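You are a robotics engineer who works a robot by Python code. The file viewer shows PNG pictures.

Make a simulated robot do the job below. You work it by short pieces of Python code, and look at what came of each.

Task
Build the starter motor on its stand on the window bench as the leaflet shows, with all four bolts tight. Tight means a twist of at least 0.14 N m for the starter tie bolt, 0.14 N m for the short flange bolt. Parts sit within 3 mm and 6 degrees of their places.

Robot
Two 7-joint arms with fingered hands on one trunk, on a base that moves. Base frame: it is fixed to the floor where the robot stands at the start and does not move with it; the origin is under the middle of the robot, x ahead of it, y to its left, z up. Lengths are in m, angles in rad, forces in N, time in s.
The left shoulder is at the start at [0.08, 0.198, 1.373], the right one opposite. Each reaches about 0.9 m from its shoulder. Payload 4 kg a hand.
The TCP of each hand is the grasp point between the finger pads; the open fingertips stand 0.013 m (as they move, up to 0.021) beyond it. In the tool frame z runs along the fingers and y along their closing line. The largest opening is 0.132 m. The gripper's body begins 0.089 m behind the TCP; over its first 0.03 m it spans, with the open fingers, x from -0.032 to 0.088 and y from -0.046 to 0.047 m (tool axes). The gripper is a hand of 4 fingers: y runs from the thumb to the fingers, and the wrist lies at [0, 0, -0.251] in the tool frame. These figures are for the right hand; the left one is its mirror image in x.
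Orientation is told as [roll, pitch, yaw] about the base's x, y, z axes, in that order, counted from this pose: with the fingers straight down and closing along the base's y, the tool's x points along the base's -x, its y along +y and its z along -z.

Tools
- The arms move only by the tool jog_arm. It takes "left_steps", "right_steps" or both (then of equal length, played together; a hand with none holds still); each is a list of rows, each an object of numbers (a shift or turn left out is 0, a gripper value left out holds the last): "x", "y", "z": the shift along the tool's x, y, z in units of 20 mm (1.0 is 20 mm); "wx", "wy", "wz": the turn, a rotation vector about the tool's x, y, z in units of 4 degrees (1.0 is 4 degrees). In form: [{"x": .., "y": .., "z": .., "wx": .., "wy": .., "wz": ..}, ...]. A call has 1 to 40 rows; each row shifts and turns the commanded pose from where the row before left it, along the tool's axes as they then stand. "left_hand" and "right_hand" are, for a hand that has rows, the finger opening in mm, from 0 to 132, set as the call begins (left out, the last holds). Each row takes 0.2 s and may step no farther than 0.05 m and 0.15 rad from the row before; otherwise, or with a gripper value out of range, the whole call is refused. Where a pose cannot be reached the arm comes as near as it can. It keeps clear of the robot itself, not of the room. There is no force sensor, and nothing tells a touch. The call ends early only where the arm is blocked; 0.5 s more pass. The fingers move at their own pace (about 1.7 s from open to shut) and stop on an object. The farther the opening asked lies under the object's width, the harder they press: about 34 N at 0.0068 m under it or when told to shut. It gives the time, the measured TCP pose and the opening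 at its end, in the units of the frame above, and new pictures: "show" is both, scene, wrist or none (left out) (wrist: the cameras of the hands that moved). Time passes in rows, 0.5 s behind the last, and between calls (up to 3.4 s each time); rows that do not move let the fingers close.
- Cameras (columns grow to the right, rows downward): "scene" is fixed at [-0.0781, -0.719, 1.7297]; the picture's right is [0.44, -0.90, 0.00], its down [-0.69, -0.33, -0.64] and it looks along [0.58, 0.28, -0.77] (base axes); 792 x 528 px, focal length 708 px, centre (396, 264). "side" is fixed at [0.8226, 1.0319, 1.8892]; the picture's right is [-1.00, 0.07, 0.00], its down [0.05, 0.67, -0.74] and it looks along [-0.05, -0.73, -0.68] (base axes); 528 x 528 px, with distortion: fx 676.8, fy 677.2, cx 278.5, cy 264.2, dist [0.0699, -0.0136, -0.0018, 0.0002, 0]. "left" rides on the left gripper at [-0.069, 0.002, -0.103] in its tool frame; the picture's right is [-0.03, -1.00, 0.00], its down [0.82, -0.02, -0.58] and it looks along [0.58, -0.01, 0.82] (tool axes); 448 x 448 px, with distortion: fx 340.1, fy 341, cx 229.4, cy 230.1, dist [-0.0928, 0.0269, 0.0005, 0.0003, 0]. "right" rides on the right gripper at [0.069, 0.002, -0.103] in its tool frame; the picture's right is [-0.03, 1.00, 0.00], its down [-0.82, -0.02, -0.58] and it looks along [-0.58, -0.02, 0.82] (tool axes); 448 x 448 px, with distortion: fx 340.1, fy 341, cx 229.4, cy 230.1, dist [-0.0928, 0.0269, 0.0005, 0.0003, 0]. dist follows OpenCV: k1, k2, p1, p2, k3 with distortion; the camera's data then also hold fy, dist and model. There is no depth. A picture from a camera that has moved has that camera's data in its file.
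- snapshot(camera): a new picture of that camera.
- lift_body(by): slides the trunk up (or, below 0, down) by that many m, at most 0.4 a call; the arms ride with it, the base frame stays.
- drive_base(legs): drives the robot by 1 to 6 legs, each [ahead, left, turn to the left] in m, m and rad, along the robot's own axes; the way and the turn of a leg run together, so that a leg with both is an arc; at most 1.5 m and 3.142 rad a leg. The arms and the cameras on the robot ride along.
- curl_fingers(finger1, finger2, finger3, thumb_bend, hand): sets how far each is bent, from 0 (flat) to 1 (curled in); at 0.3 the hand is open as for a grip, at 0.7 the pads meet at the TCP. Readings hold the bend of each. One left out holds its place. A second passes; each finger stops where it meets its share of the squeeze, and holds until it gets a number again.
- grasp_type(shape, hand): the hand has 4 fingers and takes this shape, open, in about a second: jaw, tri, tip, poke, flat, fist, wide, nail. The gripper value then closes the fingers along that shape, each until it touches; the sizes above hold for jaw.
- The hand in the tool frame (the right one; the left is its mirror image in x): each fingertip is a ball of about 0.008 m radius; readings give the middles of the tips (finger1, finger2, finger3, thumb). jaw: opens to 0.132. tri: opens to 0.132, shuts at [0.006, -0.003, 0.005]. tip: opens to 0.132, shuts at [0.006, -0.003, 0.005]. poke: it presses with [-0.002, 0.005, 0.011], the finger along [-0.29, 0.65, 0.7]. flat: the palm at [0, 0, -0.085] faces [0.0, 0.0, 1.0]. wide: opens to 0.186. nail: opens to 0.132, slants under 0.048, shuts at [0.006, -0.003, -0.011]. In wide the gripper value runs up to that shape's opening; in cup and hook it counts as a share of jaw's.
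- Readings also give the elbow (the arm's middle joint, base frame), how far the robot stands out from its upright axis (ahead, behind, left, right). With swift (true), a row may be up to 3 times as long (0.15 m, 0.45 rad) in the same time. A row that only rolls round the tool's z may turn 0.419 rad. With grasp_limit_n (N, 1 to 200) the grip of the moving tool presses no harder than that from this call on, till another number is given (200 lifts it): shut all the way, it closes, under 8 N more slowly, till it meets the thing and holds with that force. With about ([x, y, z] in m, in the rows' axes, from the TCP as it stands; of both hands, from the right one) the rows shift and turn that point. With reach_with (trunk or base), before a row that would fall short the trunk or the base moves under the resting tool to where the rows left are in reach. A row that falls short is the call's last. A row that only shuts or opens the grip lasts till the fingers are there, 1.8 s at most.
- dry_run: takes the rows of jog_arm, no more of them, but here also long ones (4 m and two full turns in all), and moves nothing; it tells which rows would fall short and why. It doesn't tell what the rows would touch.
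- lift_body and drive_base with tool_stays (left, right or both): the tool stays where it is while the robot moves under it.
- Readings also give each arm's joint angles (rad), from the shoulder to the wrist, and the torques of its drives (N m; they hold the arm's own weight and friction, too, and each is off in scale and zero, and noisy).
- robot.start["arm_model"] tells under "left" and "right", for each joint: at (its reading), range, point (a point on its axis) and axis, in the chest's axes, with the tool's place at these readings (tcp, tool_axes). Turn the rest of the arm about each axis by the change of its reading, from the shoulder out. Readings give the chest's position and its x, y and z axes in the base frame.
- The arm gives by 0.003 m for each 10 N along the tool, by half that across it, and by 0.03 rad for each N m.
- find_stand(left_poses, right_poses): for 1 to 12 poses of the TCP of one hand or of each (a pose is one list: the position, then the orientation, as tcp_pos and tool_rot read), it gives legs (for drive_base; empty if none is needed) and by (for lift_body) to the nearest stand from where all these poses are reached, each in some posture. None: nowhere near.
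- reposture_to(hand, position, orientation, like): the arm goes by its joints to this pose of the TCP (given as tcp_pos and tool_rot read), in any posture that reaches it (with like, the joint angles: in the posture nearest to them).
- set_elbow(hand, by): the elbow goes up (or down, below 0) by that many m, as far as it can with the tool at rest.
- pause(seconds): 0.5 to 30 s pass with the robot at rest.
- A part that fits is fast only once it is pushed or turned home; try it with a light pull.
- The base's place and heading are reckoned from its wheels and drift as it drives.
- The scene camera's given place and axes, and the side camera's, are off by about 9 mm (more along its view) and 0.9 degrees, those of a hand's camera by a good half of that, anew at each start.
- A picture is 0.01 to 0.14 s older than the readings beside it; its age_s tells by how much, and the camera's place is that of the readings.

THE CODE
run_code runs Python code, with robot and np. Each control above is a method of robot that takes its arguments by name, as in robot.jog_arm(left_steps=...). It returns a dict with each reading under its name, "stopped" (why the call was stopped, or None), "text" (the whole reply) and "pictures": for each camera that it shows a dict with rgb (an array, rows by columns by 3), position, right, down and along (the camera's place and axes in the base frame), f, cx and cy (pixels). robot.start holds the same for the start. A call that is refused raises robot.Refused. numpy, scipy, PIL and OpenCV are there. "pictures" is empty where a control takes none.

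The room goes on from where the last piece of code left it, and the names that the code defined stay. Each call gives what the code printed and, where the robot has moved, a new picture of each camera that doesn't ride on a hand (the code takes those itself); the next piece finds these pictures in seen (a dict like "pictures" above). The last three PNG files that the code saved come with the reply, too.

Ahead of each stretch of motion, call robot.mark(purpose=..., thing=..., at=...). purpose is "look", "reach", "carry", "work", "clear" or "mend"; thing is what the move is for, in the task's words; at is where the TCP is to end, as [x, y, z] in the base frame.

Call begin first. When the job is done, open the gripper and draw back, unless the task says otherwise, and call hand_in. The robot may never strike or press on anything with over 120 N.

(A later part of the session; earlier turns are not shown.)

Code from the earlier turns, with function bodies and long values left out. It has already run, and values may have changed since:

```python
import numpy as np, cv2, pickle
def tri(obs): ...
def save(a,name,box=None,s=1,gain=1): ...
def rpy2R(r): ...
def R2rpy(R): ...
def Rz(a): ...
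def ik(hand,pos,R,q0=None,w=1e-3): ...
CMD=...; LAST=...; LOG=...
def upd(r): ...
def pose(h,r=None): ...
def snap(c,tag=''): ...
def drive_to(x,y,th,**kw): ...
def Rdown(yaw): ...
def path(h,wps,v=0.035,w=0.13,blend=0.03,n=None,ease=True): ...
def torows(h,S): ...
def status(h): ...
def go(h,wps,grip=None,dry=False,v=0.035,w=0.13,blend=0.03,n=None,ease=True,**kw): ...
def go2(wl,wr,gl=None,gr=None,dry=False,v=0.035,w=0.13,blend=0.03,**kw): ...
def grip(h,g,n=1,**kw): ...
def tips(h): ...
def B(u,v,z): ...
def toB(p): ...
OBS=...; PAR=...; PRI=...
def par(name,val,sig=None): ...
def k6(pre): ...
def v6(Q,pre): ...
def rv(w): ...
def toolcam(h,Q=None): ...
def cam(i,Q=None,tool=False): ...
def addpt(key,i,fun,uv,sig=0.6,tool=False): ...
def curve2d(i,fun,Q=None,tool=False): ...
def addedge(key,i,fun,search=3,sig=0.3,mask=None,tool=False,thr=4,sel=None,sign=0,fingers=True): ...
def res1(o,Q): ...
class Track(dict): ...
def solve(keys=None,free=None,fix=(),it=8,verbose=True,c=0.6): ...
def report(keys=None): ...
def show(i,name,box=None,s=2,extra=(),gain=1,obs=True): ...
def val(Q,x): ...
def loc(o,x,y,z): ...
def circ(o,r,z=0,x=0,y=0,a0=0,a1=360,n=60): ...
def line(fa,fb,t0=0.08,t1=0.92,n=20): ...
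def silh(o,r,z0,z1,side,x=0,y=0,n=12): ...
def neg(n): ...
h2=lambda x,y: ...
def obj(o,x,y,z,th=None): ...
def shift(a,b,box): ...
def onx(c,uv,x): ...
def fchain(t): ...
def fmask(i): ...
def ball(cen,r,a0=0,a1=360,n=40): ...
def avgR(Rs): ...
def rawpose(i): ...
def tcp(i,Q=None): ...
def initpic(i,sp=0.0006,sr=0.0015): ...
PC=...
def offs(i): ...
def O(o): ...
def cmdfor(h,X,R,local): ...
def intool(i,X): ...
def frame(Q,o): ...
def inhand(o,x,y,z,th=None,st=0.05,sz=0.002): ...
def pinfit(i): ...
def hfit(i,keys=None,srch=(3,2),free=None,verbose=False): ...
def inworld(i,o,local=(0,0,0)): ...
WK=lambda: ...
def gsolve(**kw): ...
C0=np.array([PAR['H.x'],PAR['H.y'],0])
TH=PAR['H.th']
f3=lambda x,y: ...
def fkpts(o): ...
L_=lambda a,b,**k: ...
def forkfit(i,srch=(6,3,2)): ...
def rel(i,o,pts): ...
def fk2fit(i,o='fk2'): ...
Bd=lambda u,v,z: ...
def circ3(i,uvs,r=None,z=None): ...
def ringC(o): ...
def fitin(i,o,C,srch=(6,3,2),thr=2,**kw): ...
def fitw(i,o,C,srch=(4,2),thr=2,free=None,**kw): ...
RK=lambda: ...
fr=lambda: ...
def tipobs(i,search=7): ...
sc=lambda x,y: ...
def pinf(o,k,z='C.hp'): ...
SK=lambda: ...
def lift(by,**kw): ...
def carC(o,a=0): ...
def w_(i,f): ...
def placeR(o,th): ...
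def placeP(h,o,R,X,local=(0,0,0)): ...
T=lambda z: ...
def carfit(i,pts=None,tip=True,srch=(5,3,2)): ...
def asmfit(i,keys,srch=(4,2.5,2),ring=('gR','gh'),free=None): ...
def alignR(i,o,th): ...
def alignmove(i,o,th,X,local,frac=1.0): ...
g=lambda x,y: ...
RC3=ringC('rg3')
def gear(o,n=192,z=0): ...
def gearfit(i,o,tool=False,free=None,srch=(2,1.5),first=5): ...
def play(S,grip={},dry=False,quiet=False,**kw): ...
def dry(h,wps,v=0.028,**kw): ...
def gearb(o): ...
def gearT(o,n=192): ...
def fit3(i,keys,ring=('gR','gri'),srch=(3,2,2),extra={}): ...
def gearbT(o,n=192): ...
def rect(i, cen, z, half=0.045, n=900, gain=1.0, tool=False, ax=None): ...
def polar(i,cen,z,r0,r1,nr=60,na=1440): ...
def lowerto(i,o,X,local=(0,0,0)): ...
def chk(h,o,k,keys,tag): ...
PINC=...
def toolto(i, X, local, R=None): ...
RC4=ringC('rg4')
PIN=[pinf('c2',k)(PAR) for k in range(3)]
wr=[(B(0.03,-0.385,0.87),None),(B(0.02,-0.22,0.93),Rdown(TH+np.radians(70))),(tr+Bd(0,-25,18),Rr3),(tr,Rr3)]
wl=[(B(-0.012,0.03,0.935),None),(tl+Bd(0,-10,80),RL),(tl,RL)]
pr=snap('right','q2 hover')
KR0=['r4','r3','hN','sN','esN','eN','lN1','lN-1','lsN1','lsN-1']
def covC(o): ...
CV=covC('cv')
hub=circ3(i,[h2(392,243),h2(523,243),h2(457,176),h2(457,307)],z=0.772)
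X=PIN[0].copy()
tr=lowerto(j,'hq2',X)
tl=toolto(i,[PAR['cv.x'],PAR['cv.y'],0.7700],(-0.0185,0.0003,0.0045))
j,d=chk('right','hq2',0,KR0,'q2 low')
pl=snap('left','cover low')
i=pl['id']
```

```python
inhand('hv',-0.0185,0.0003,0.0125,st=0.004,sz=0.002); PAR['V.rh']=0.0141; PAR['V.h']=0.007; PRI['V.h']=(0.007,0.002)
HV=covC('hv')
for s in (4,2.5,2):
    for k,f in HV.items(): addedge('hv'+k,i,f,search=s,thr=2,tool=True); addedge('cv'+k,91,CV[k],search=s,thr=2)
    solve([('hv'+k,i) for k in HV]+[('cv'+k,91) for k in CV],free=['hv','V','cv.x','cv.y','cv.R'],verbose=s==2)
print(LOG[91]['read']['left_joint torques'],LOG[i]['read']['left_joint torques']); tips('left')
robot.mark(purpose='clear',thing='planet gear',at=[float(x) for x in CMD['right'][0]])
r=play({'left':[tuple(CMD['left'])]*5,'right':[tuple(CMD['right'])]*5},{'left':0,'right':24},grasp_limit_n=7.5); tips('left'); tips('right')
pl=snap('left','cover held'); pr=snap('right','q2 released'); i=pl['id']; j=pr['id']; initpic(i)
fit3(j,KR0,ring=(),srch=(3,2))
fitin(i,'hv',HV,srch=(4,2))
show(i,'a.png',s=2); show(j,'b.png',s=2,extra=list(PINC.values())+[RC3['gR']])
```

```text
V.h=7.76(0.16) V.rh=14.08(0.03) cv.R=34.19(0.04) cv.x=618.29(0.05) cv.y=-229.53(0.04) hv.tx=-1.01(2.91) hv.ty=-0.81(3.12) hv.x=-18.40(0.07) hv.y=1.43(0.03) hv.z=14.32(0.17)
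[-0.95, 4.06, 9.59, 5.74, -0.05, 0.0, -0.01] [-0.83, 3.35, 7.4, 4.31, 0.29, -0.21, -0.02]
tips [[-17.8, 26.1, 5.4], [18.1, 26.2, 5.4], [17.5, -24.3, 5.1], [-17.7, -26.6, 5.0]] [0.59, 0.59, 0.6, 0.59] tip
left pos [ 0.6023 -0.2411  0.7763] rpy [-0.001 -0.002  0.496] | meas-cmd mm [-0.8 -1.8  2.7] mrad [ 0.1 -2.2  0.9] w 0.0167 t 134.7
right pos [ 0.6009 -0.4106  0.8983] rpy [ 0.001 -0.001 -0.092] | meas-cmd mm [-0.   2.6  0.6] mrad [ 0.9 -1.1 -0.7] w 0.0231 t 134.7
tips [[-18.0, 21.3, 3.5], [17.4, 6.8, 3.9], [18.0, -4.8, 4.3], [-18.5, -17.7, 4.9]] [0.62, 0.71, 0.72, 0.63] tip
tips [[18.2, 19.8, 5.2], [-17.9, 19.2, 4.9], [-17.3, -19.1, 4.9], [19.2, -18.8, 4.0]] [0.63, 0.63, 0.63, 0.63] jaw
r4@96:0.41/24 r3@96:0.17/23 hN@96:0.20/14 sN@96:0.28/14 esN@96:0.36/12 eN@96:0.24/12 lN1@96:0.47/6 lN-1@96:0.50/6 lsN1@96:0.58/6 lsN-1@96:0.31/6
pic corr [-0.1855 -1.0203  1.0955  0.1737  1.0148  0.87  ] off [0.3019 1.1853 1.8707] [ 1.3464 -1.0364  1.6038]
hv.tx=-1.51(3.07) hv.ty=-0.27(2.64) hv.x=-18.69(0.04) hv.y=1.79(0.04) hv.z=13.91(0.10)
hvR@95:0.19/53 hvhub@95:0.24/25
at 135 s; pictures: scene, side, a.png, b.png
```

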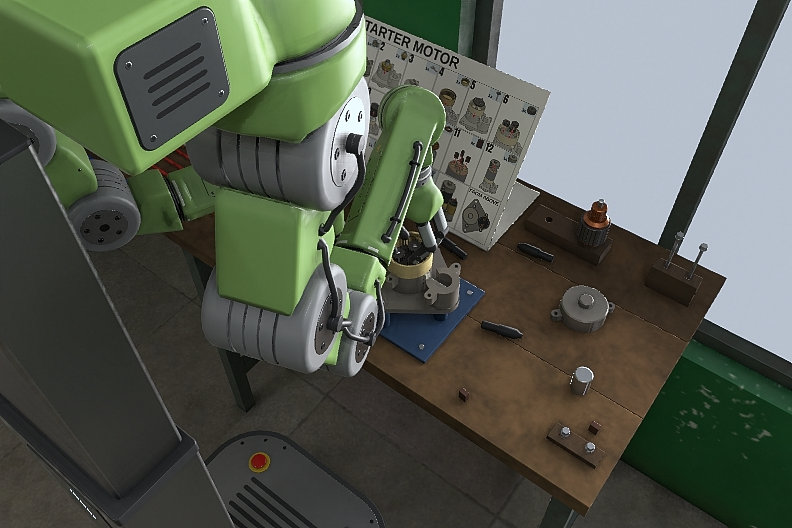

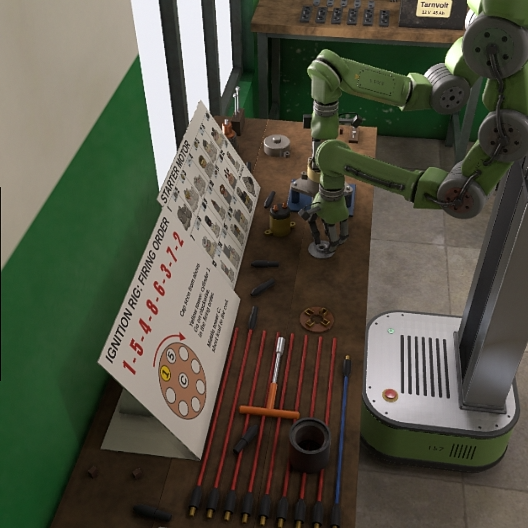

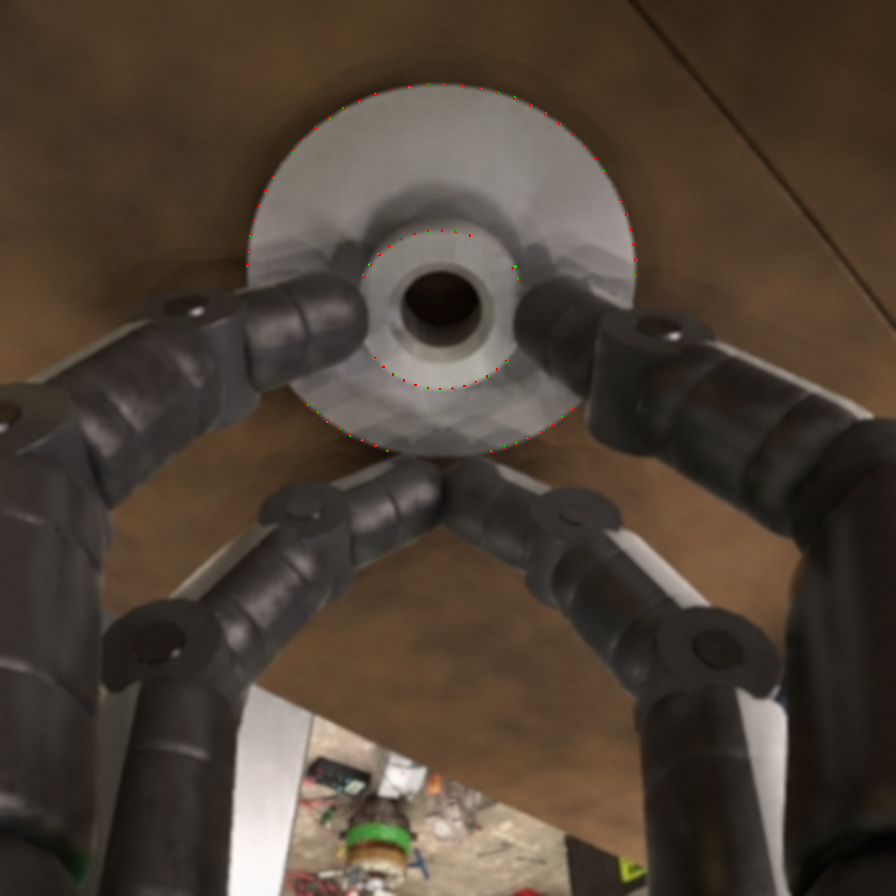

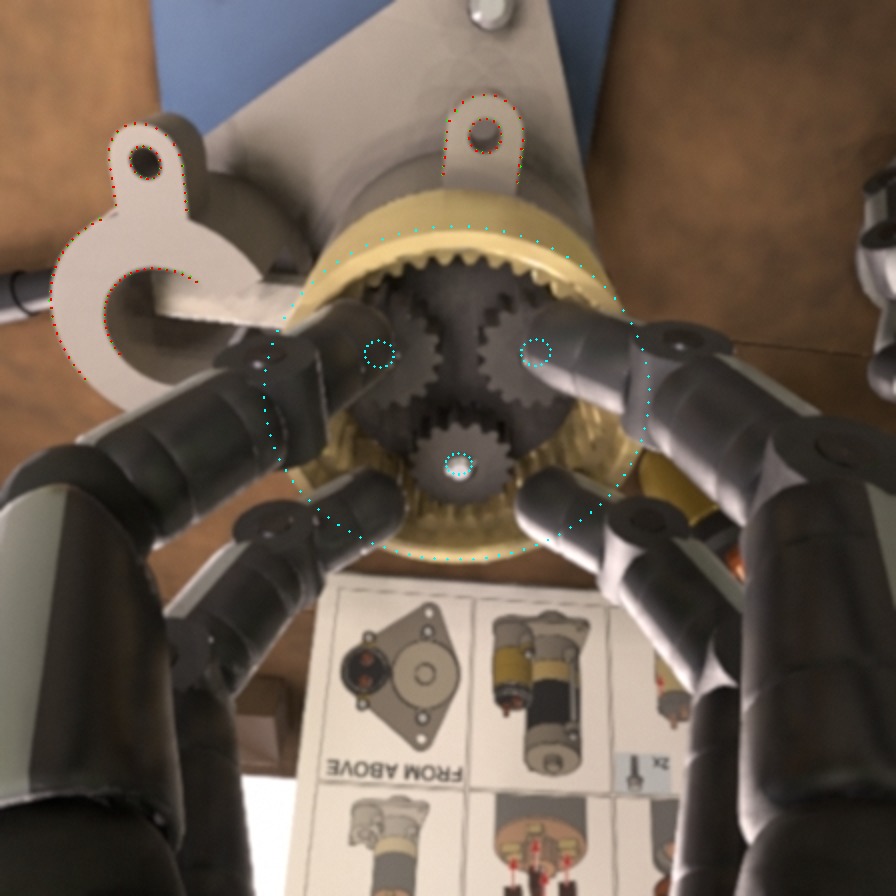

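```python
tp,tR=tcp(j); cenw=(PIN[0]+PIN[1]+PIN[2])/3
c0,R0_=CMD['right']; print('tcp rel centre',toB(tp)*1000-toB(cenw)*1000)
base=c0+np.r_[(cenw-tp)[:2],0]
zc=0.8792+0.0137-tp[2]; print('to contact',zc)
pD=base+[0,0,zc-0.0013]; Rn=Rz(np.radians(-7.3))@R0_
S=[(base+[0,0,zc*t*0.4],R0_) for t in np.linspace(0.2,1,5)]+[(base+[0,0,zc*0.75],R0_),(pD,R0_),(pD,R0_)]
S+=[(pD,Rz(np.radians(-7.3*t))@R0_) for t in (0.25,0.6,0.9,1,1)]
SL=path('left',[(CMD['left'][0]+[0,0,0.03],None)],n=len(S))
robot.mark(purpose='mend',thing='planet carrier',at=[float(x) for x in pD])
r=play({'left':SL,'right':S},{'right':1}); tips('right'); tips('left'); print(LAST['right_joint torques'])
pl=snap('left','cover lifted'); pr=snap('right','carrier turned'); i=pl['id']; j=pr['id']; initpic(i)
fit3(j,KR0,ring=(),srch=(4,2))
PRI['hv.tx']=(0,0.1); PRI['hv.ty']=(0,0.1); fitin(i,'hv',HV,srch=(5,3,2))
show(i,'a.png',s=2); show(j,'b.png',s=2,extra=list(PINC.values())+[RC3['gR']],gain=1.3)
```

```text
tcp rel centre [ 0.0466  0.2188 19.2625]
to contact -0.0066827471076600364
left pos [ 0.6008 -0.2382  0.8046] rpy [-0.001  0.001  0.496] | meas-cmd mm [-2.3  1.1  1. ] mrad [-1.4  0.4  0.9] w 0.0001 t 137.7
right pos [ 0.6026 -0.41    0.8943] rpy [ 0.005 -0.006 -0.214] | meas-cmd mm [1.8 3.4 4.6] mrad [ 3.6 -6.9  4.8] w 0.0 t 137.7
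tips [[18.2, 5.8, 4.7], [-18.5, 5.2, 5.1], [-18.8, -5.6, 5.7], [18.2, -4.8, 5.7]] [0.71, 0.71, 0.71, 0.7] jaw
tips [[-17.5, 7.9, 5.1], [17.4, 5.8, 5.8], [18.3, -4.0, 4.3], [-18.0, -3.2, 5.3]] [0.7, 0.71, 0.71, 0.7] tip
[1.04, 4.81, 5.69, 3.34, -0.32, -0.04, 0.16]
r4@98:0.28/22 r3@98:0.13/21 hN@98:0.21/14 sN@98:0.41/14 esN@98:0.22/12 eN@98:0.19/12 lN1@98:0.25/6 lN-1@98:0.32/6 lsN1@98:0.57/6 lsN-1@98:0.30/6
pic corr [-0.7905 -0.3846  0.7509  0.6304  0.7564  1.2662] off [1.2805 2.154  5.3263] [ 4.9044 -7.1475  6.3223]
hv.tx=-41.75(9.33) hv.ty=19.65(5.62) hv.x=-18.50(0.06) hv.y=1.17(0.07) hv.z=14.07(0.16)
hvR@97:1.48/8 hvhub@97:0.36/13
at 138 s; pictures: scene, side, a.png, b.png
```

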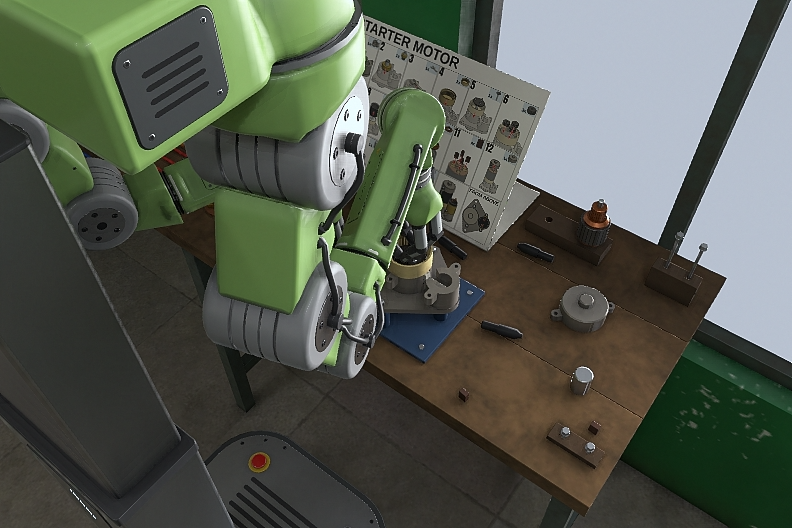

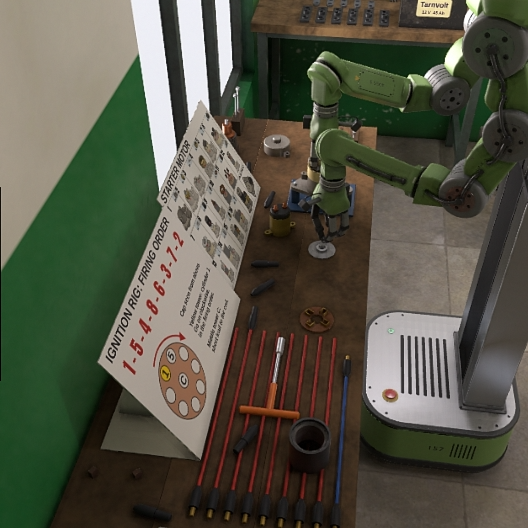

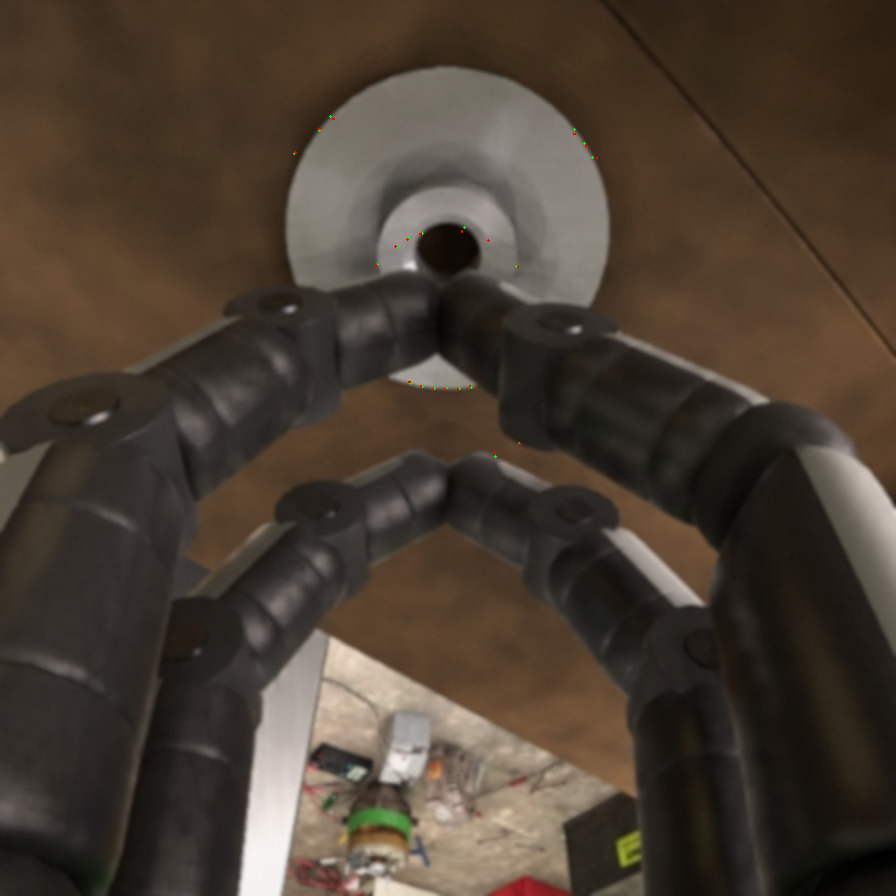

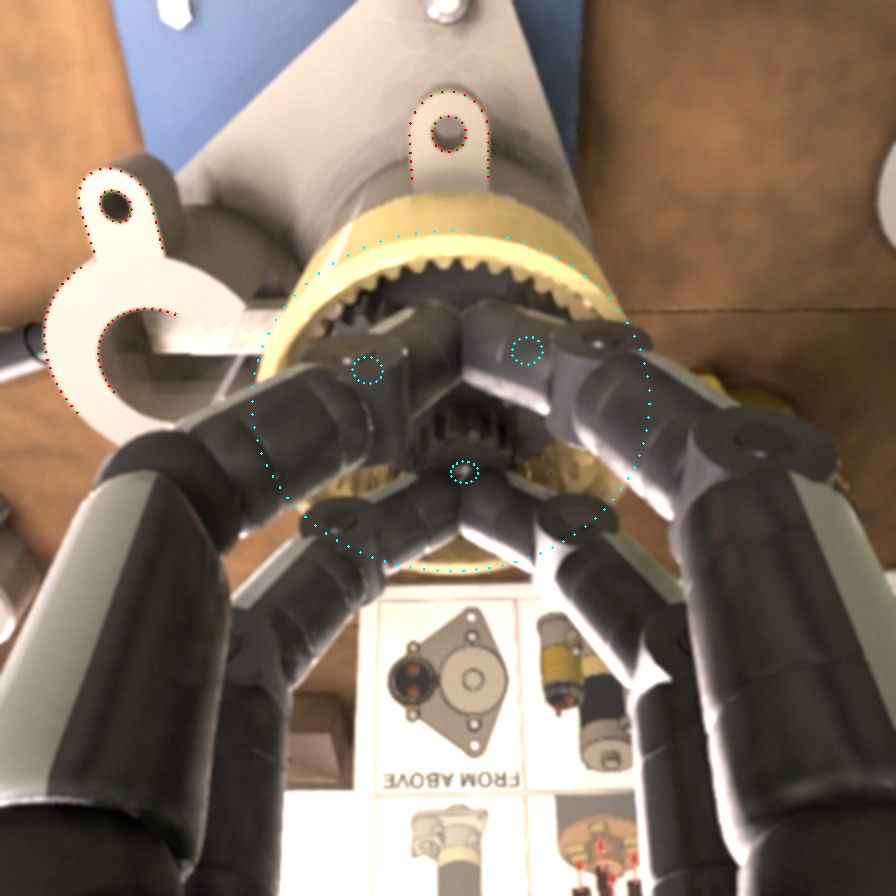

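```python
for k in list(OBS):
    if k[1]==i and k[0][:2]=='hv': OBS.pop(k)
fitw(i,'cv',CV,srch=(5,3,2),free=['cv.x','cv.y']); print('cover',toB(O('cv'))*1000)
obj('rg4',*O('rg3')); PRI['rg4.z']=(0.8911,0.0002)
fitw(j,'rg4',{'gR':RC4['gR']},srch=(4,2)); print('ring',toB(O('rg4'))*1000)
save(np.vstack([polar(96,O('rg4'),0.884,0.024,0.036,120),polar(j,O('rg4'),0.884,0.024,0.036,120)])[:,400:1100],'c.png',s=2)
a=rect(96,O('rg3'),0.8792,n=600,gain=1.6); b=rect(j,O('rg3'),0.8792,n=600,gain=1.6); save(np.hstack([a,b]),'a.png')
print(tcp(j)[0])
```

```text
cv.x=617.99(0.04) cv.y=-228.19(0.04)
cvR@97:0.43/51 cvhub@97:0.21/21
cover [-20.279  183.2387 762.6933]
rg4.x=601.38(0.06) rg4.y=-412.10(0.08) rg4.z=891.38(0.13)
rg4gR@98:0.13/25
ring [  0.5408  -0.2385 891.3827]
[ 0.6021 -0.4112  0.8951]
at 138 s; pictures: c.png, a.png
```

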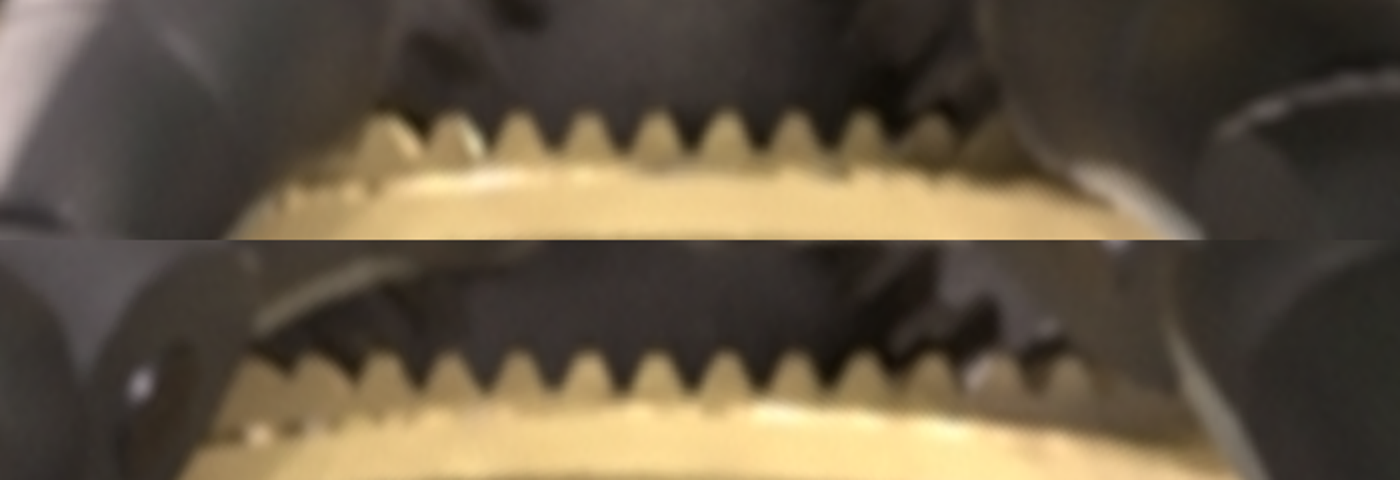

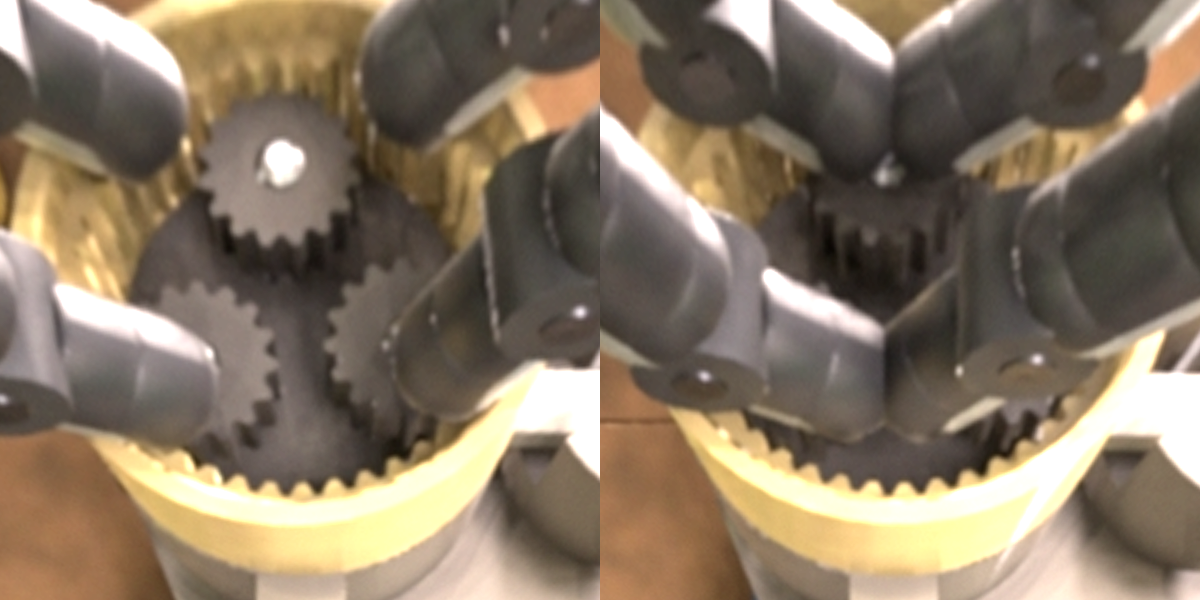

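```python
robot.mark(purpose='mend',thing='planet carrier',at=[float(x) for x in CMD['right'][0]+[0,0,0.026]])
r=go('right',[(CMD['right'][0]+[0,0,0.026],None)],v=0.012)
pr=snap('right','carrier look'); j=pr['id']; fit3(j,KR0,ring=(),srch=(4,2))
robot.mark(purpose='mend',thing='cover plate',at=[float(x) for x in CMD['left'][0]])
r=upd(robot.grasp_type(shape='nail',hand='left')); tips('left')
pl=snap('left','nail open'); 
show(pl['id'],'a.png',s=2); show(j,'b.png',s=2,extra=list(PINC.values())+[RC3['gR']],gain=1.3); save(rect(j,O('rg3'),0.8792,gain=1.6),'c.png')
```

```text
right pos [ 0.6028 -0.4118  0.9169] rpy [ 0.004 -0.001 -0.219] | meas-cmd mm [2.  1.6 1.2] mrad [ 3.7 -1.8 -0.3] w 0.0 t 139.1
r4@99:0.32/26 r3@99:0.10/22 hN@99:0.20/14 sN@99:0.37/14 esN@99:0.21/12 eN@99:0.18/12 lN1@99:0.30/6 lN-1@99:0.38/6 lsN1@99:0.57/6 lsN-1@99:0.30/6
pic corr [-1.203  -0.2238  0.6077  0.0009  0.8242  2.3935] off [0.541  0.9734 1.865 ] [ 3.4154 -0.4363  3.0839]
tips [[-18.3, 69.2, 7.3], [18.2, 71.6, 6.5], [18.2, -72.2, 5.3], [-18.2, -71.5, 6.0]] [0.33, 0.32, 0.31, 0.33] nail
at 140 s; pictures: scene, side, a.png, b.png, c.png
```

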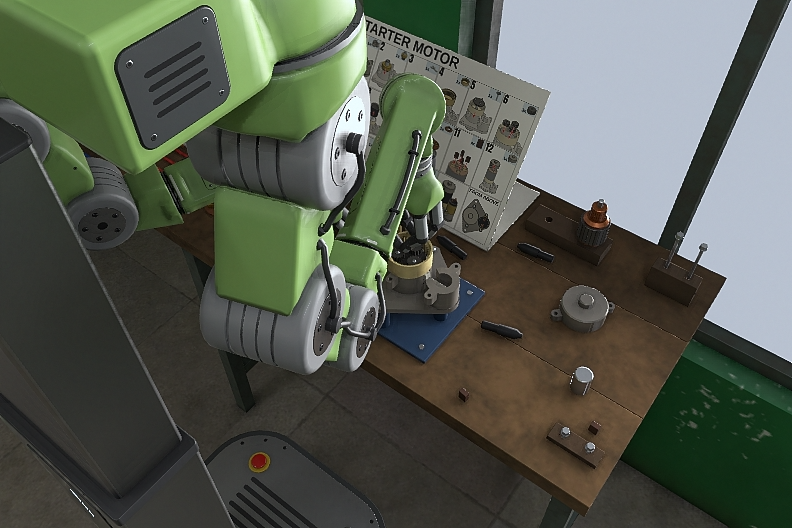

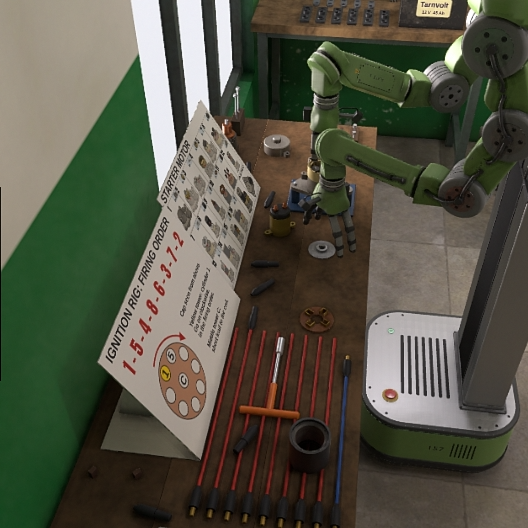

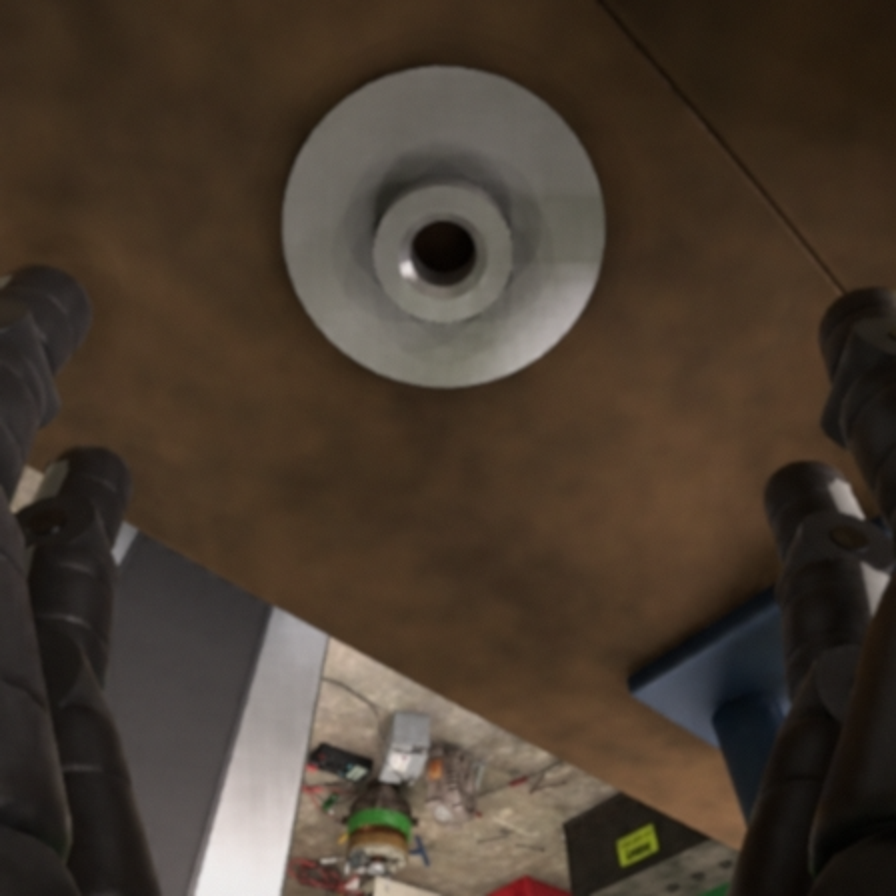

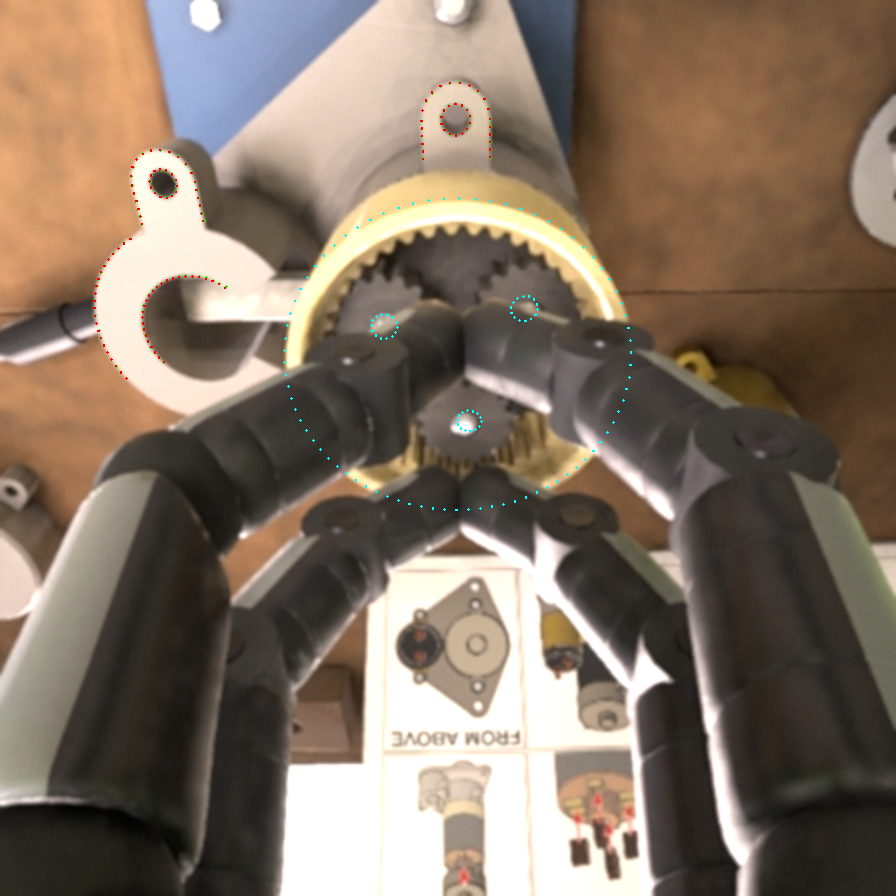

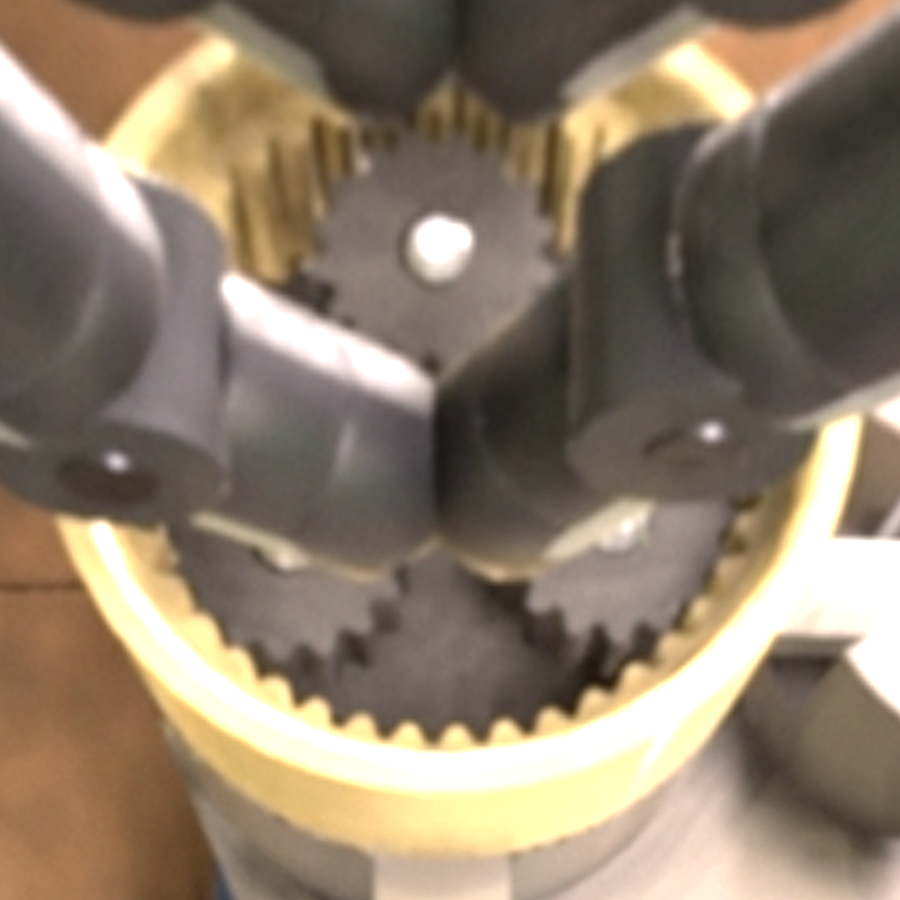

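```python
for k,o in enumerate(['s0','s1','s2']):
    a=TH+np.radians(3+120*k); obj(o,C0[0]+0.0004+0.0185*np.cos(a),C0[1]-0.0003+0.0185*np.sin(a),0.8792,PAR.get(o+'.th',0)); PRI[o+'.z']=(0.8792,0.0002)
    best=None
    for ph in np.arange(0,22.5,3.75):
        PAR[o+'.th']=np.radians(ph); PAR[o+'.x']=C0[0]+0.0004+0.0185*np.cos(a); PAR[o+'.y']=C0[1]-0.0003+0.0185*np.sin(a)
        for s in (1.5,1.2,1.2):
            n=addedge(o+'g',j,gear(o),search=s,thr=1.0); solve([(o+'g',j)],free=[o],verbose=False)
        e=np.mean(np.abs(res1(OBS[o+'g',j],PAR)))
        if best is None or n/(e+0.3)>best[0]: best=(n/(e+0.3),n,e,[PAR[o+x] for x in('.x','.y','.z','.th')])
    for x,v in zip(('.x','.y','.z','.th'),best[3]): PAR[o+x]=v
    addedge(o+'g',j,gear(o),search=1.2,thr=1.0); print(o,best[1:3],toB(O(o))*1000,np.degrees(PAR[o+'.th']-TH)%22.5)
cen=(O('s0')+O('s1')+O('s2'))/3; print('centre',toB(cen)*1000,[np.degrees(np.arctan2(*(toB(O(o))-toB(cen))[1::-1])) for o in['s0','s1','s2']])
fitw(j,'rg4',{'gR':RC4['gR']},srch=(3,2)); print('ring',toB(O('rg4'))*1000)
show(j,'a.png',box=(140,90,320,260),s=5,gain=1.6)
```

```text
s0 (102, np.float64(0.3353091561179642)) [ 19.8272   0.7218 879.2096] 10.319063734227838
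s1 (62, np.float64(0.23711547343587466)) [ -9.0537  15.6079 879.2268] 19.05060289795617
s2 (52, np.float64(0.29866199651890296)) [ -7.1805 -17.4242 879.2167] 1.476164714095333
centre [  1.1977  -0.3648 879.2177] [np.float64(3.3382811648493815), np.float64(122.6925310127277), np.float64(-116.15643361512764)]
rg4.x=601.39(0.06) rg4.y=-412.13(0.07) rg4.z=891.24(0.17)
rg4gR@99:0.14/30
ring [  0.5576  -0.2688 891.2384]
at 140 s; pictures: a.png
```

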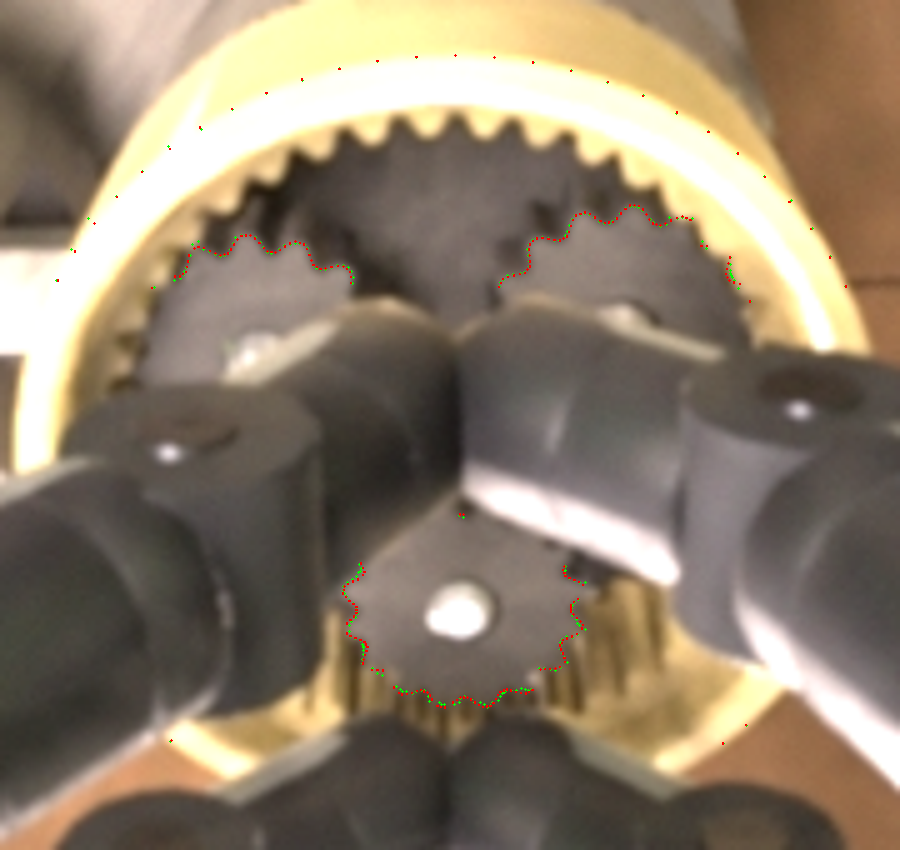

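```python
i=pl['id']; initpic(i); fitw(i,'cv',CV,srch=(5,3,2),free=['cv.x','cv.y'])
for a in 'xy': PAR['rg3.'+a]=PAR['rg4.'+a]
tr=B(0.09,-0.20,0.99); wr=[(CMD['right'][0]+Bd(5,-10,35),None),(tr,Rdown(TH))]
tl=toolto(i,O('cv'),(-0.018,0.0,0.030))
print((tl-CMD['left'][0])*1000); dry('right',wr)
robot.mark(purpose='reach',thing='cover plate',at=[float(x) for x in tl])
r=go2([(tl,None)],wr,gl=38,gr=70,v=0.03,grasp_limit_n=10); tips('left')
pl=snap('left','nail 38'); pr=snap('right','armature view')
show(pl['id'],'a.png',s=2,gain=1.5); show(pr['id'],'b.png',s=2)
s=snap('side'); save(s['rgb'],'c.png',box=(280,190,380,290),s=8,gain=1.5)
```

```text
cv.x=619.32(0.04) cv.y=-227.52(0.04)
cvR@100:0.70/80 cvhub@100:0.32/39
[  0.3672   2.3978 -11.7747]
12 every row is in reach
left pos [ 0.6017 -0.2379  0.7943] rpy [0.001 0.001 0.496] | meas-cmd mm [-1.7 -1.   2.5] mrad [0.4 1.4 0.9] w 0.0381 t 145.2
right pos [ 0.6505 -0.6225  0.9909] rpy [ 0.002 -0.002 -0.208] | meas-cmd mm [1.8 3.3 0.9] mrad [ 1.5 -2.4 -5. ] w 0.0702 t 145.2
tips [[-17.9, 27.1, -11.1], [17.2, 27.0, -10.8], [17.5, -27.1, -11.0], [-18.2, -27.5, -10.9]] [0.63, 0.63, 0.63, 0.48] nail
at 145 s; pictures: scene, side, a.png, b.png, c.png
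```

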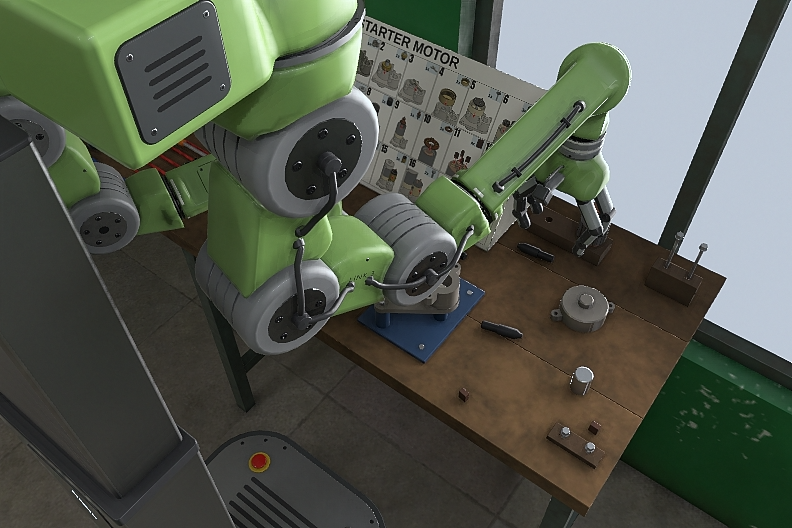

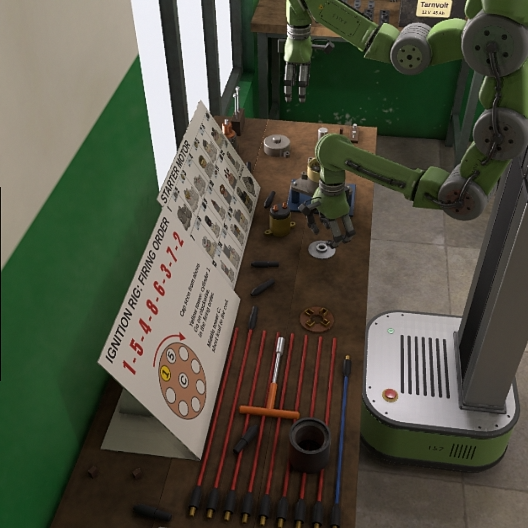

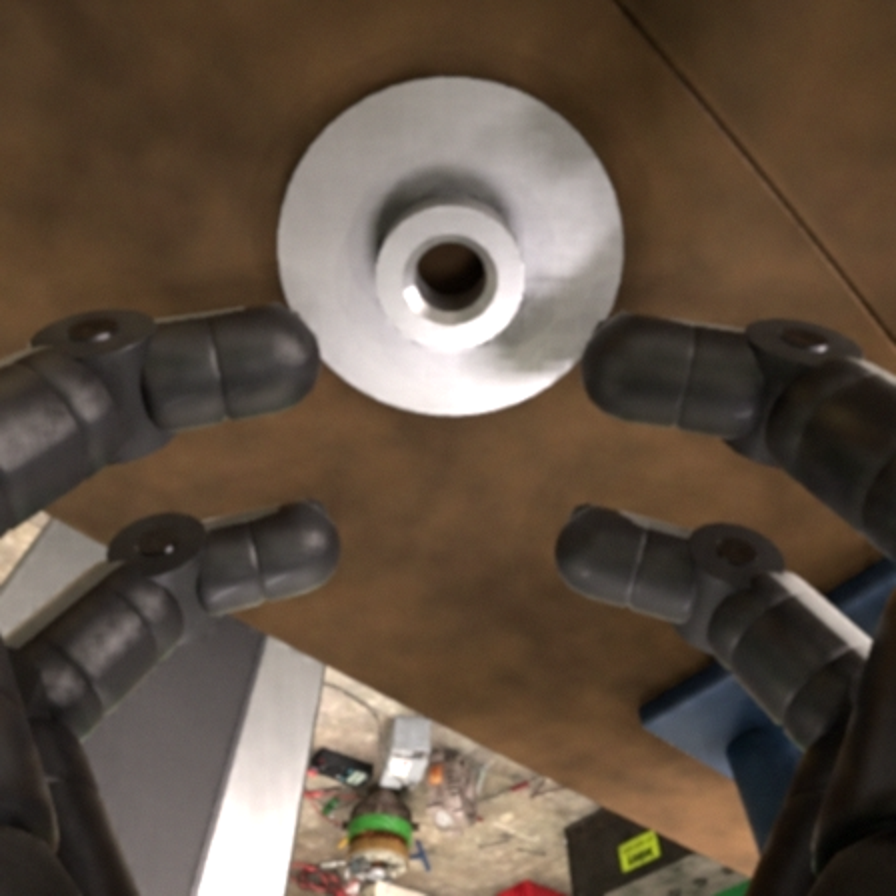

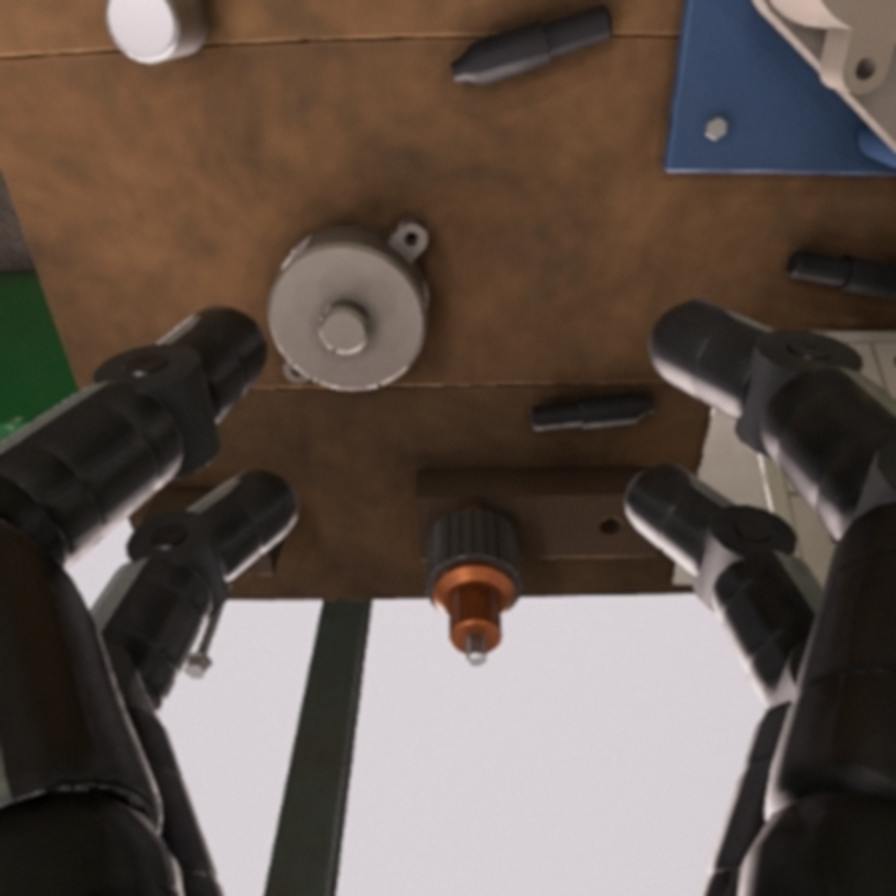

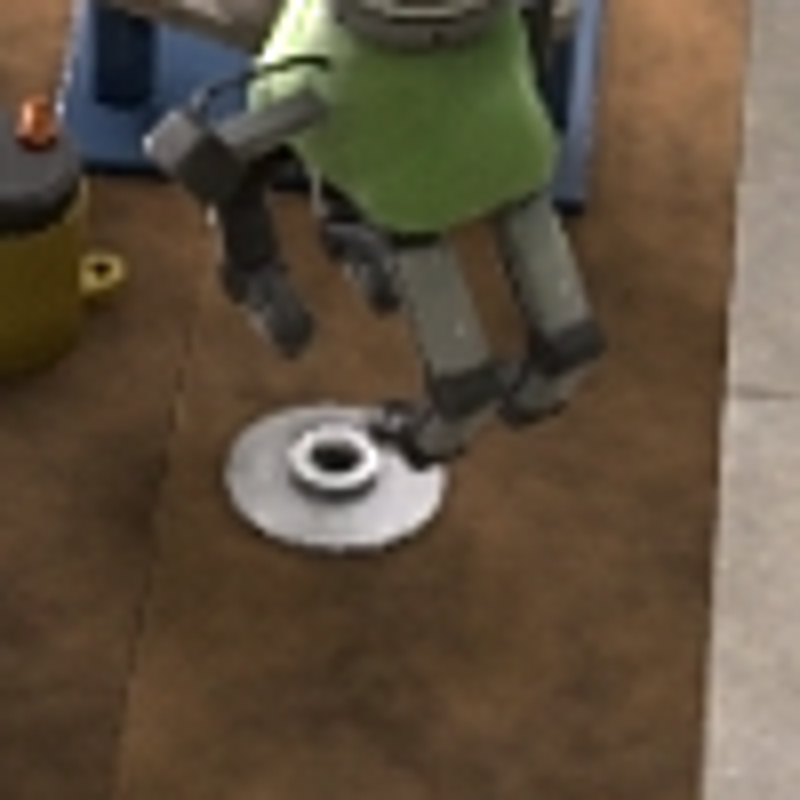

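```python
i=pl['id']; initpic(i)
save(np.vstack([LOG[i]['rgb'][140:230,60:190],LOG[i]['rgb'][235:315,60:190]]),'a.png',s=6,gain=2.2)
save(np.vstack([LOG[i]['rgb'][140:230,265:395],LOG[i]['rgb'][235:315,265:395]]),'b.png',s=6,gain=2.2)
c=cam(i,tool=True)
def tri2(uvn,uvf):
    c2=dict(c); c2['position']=c['position']-np.array([0.036,0,0]); return tri([(c,uvn),(c2,uvf)])
print('joint R',tri2(h2(803,340),h2(736,550))); print('joint L',tri2(h2(90,332),h2(153,545)))
```

```text
joint R (array([-0.0283, -0.0457, -0.0216]), array([0.0002, 0.0002]))
joint L (array([-0.0274,  0.0461, -0.0221]), array([0., 0.]))
at 145 s; pictures: a.png, b.png
```

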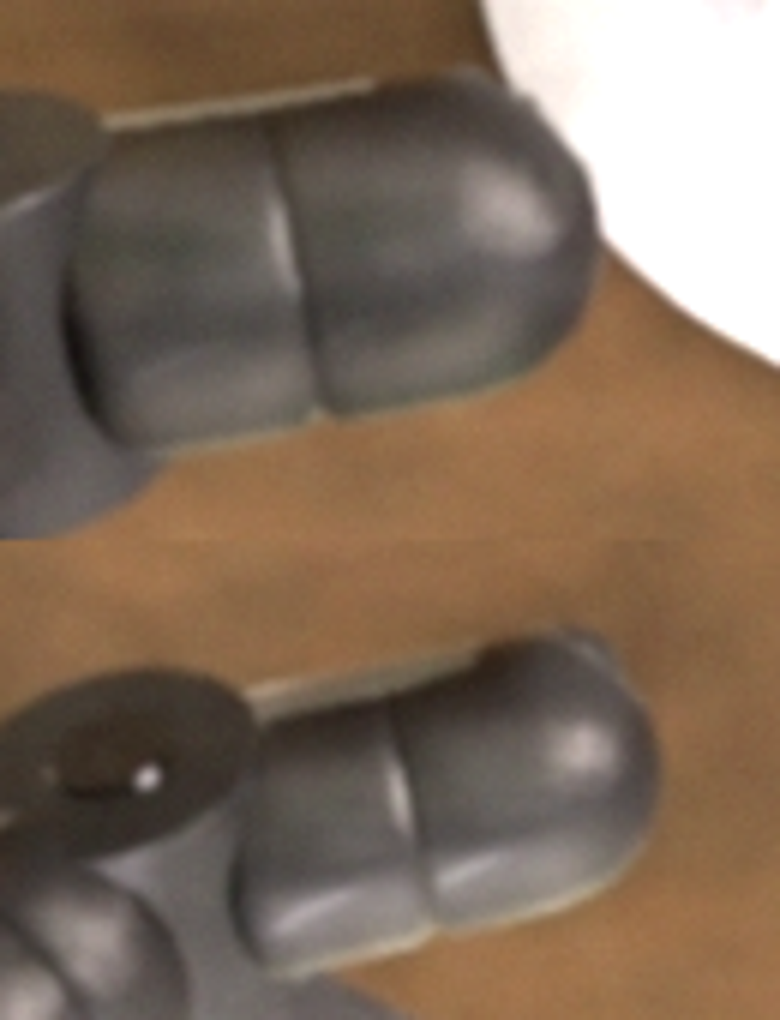

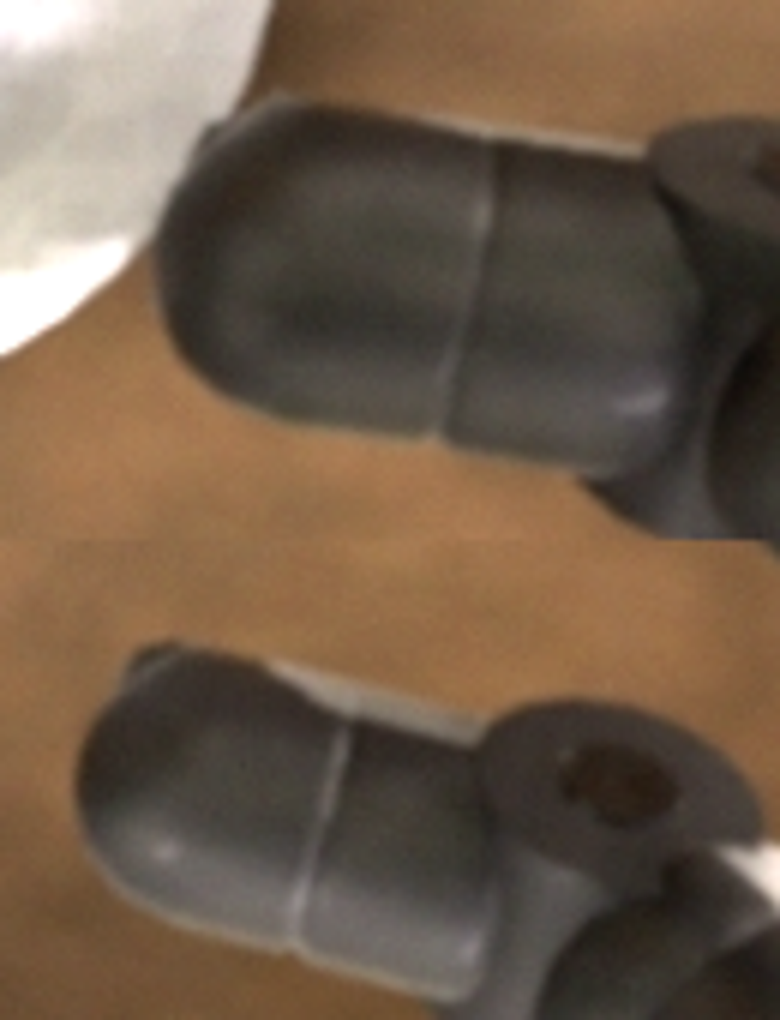

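```python
print('nail R',tri2((265+210/6-.5,140+125/6-.5),(265+140/6-.5,235+112/6-.5)))
print('nail L',tri2((60+530/6-.5,140+97/6-.5),(60+597/6-.5,235+95/6-.5)))
fitw(i,'cv',CV,srch=(5,3,2),free=['cv.x','cv.y']); print(intool(i,O('cv'))*1000)
# earlier jaw pictures, for the nail
show(91,'a.png',box=(100,120,200,280),s=6,gain=2.2,obs=False); show(100,'b.png',box=(0,110,100,280),s=6,gain=2.5,obs=False)
```

```text
nail R (array([-0.0224, -0.0231, -0.0039]), array([0.0004, 0.0004]))
nail L (array([-0.0232,  0.0232, -0.0048]), array([0.0001, 0.0001]))
cv.x=617.82(0.03) cv.y=-228.71(0.03)
cvR@101:0.12/68 cvhub@101:0.22/38
[-18.4009   0.3764  30.8908]
at 145 s; pictures: a.png, b.png
```

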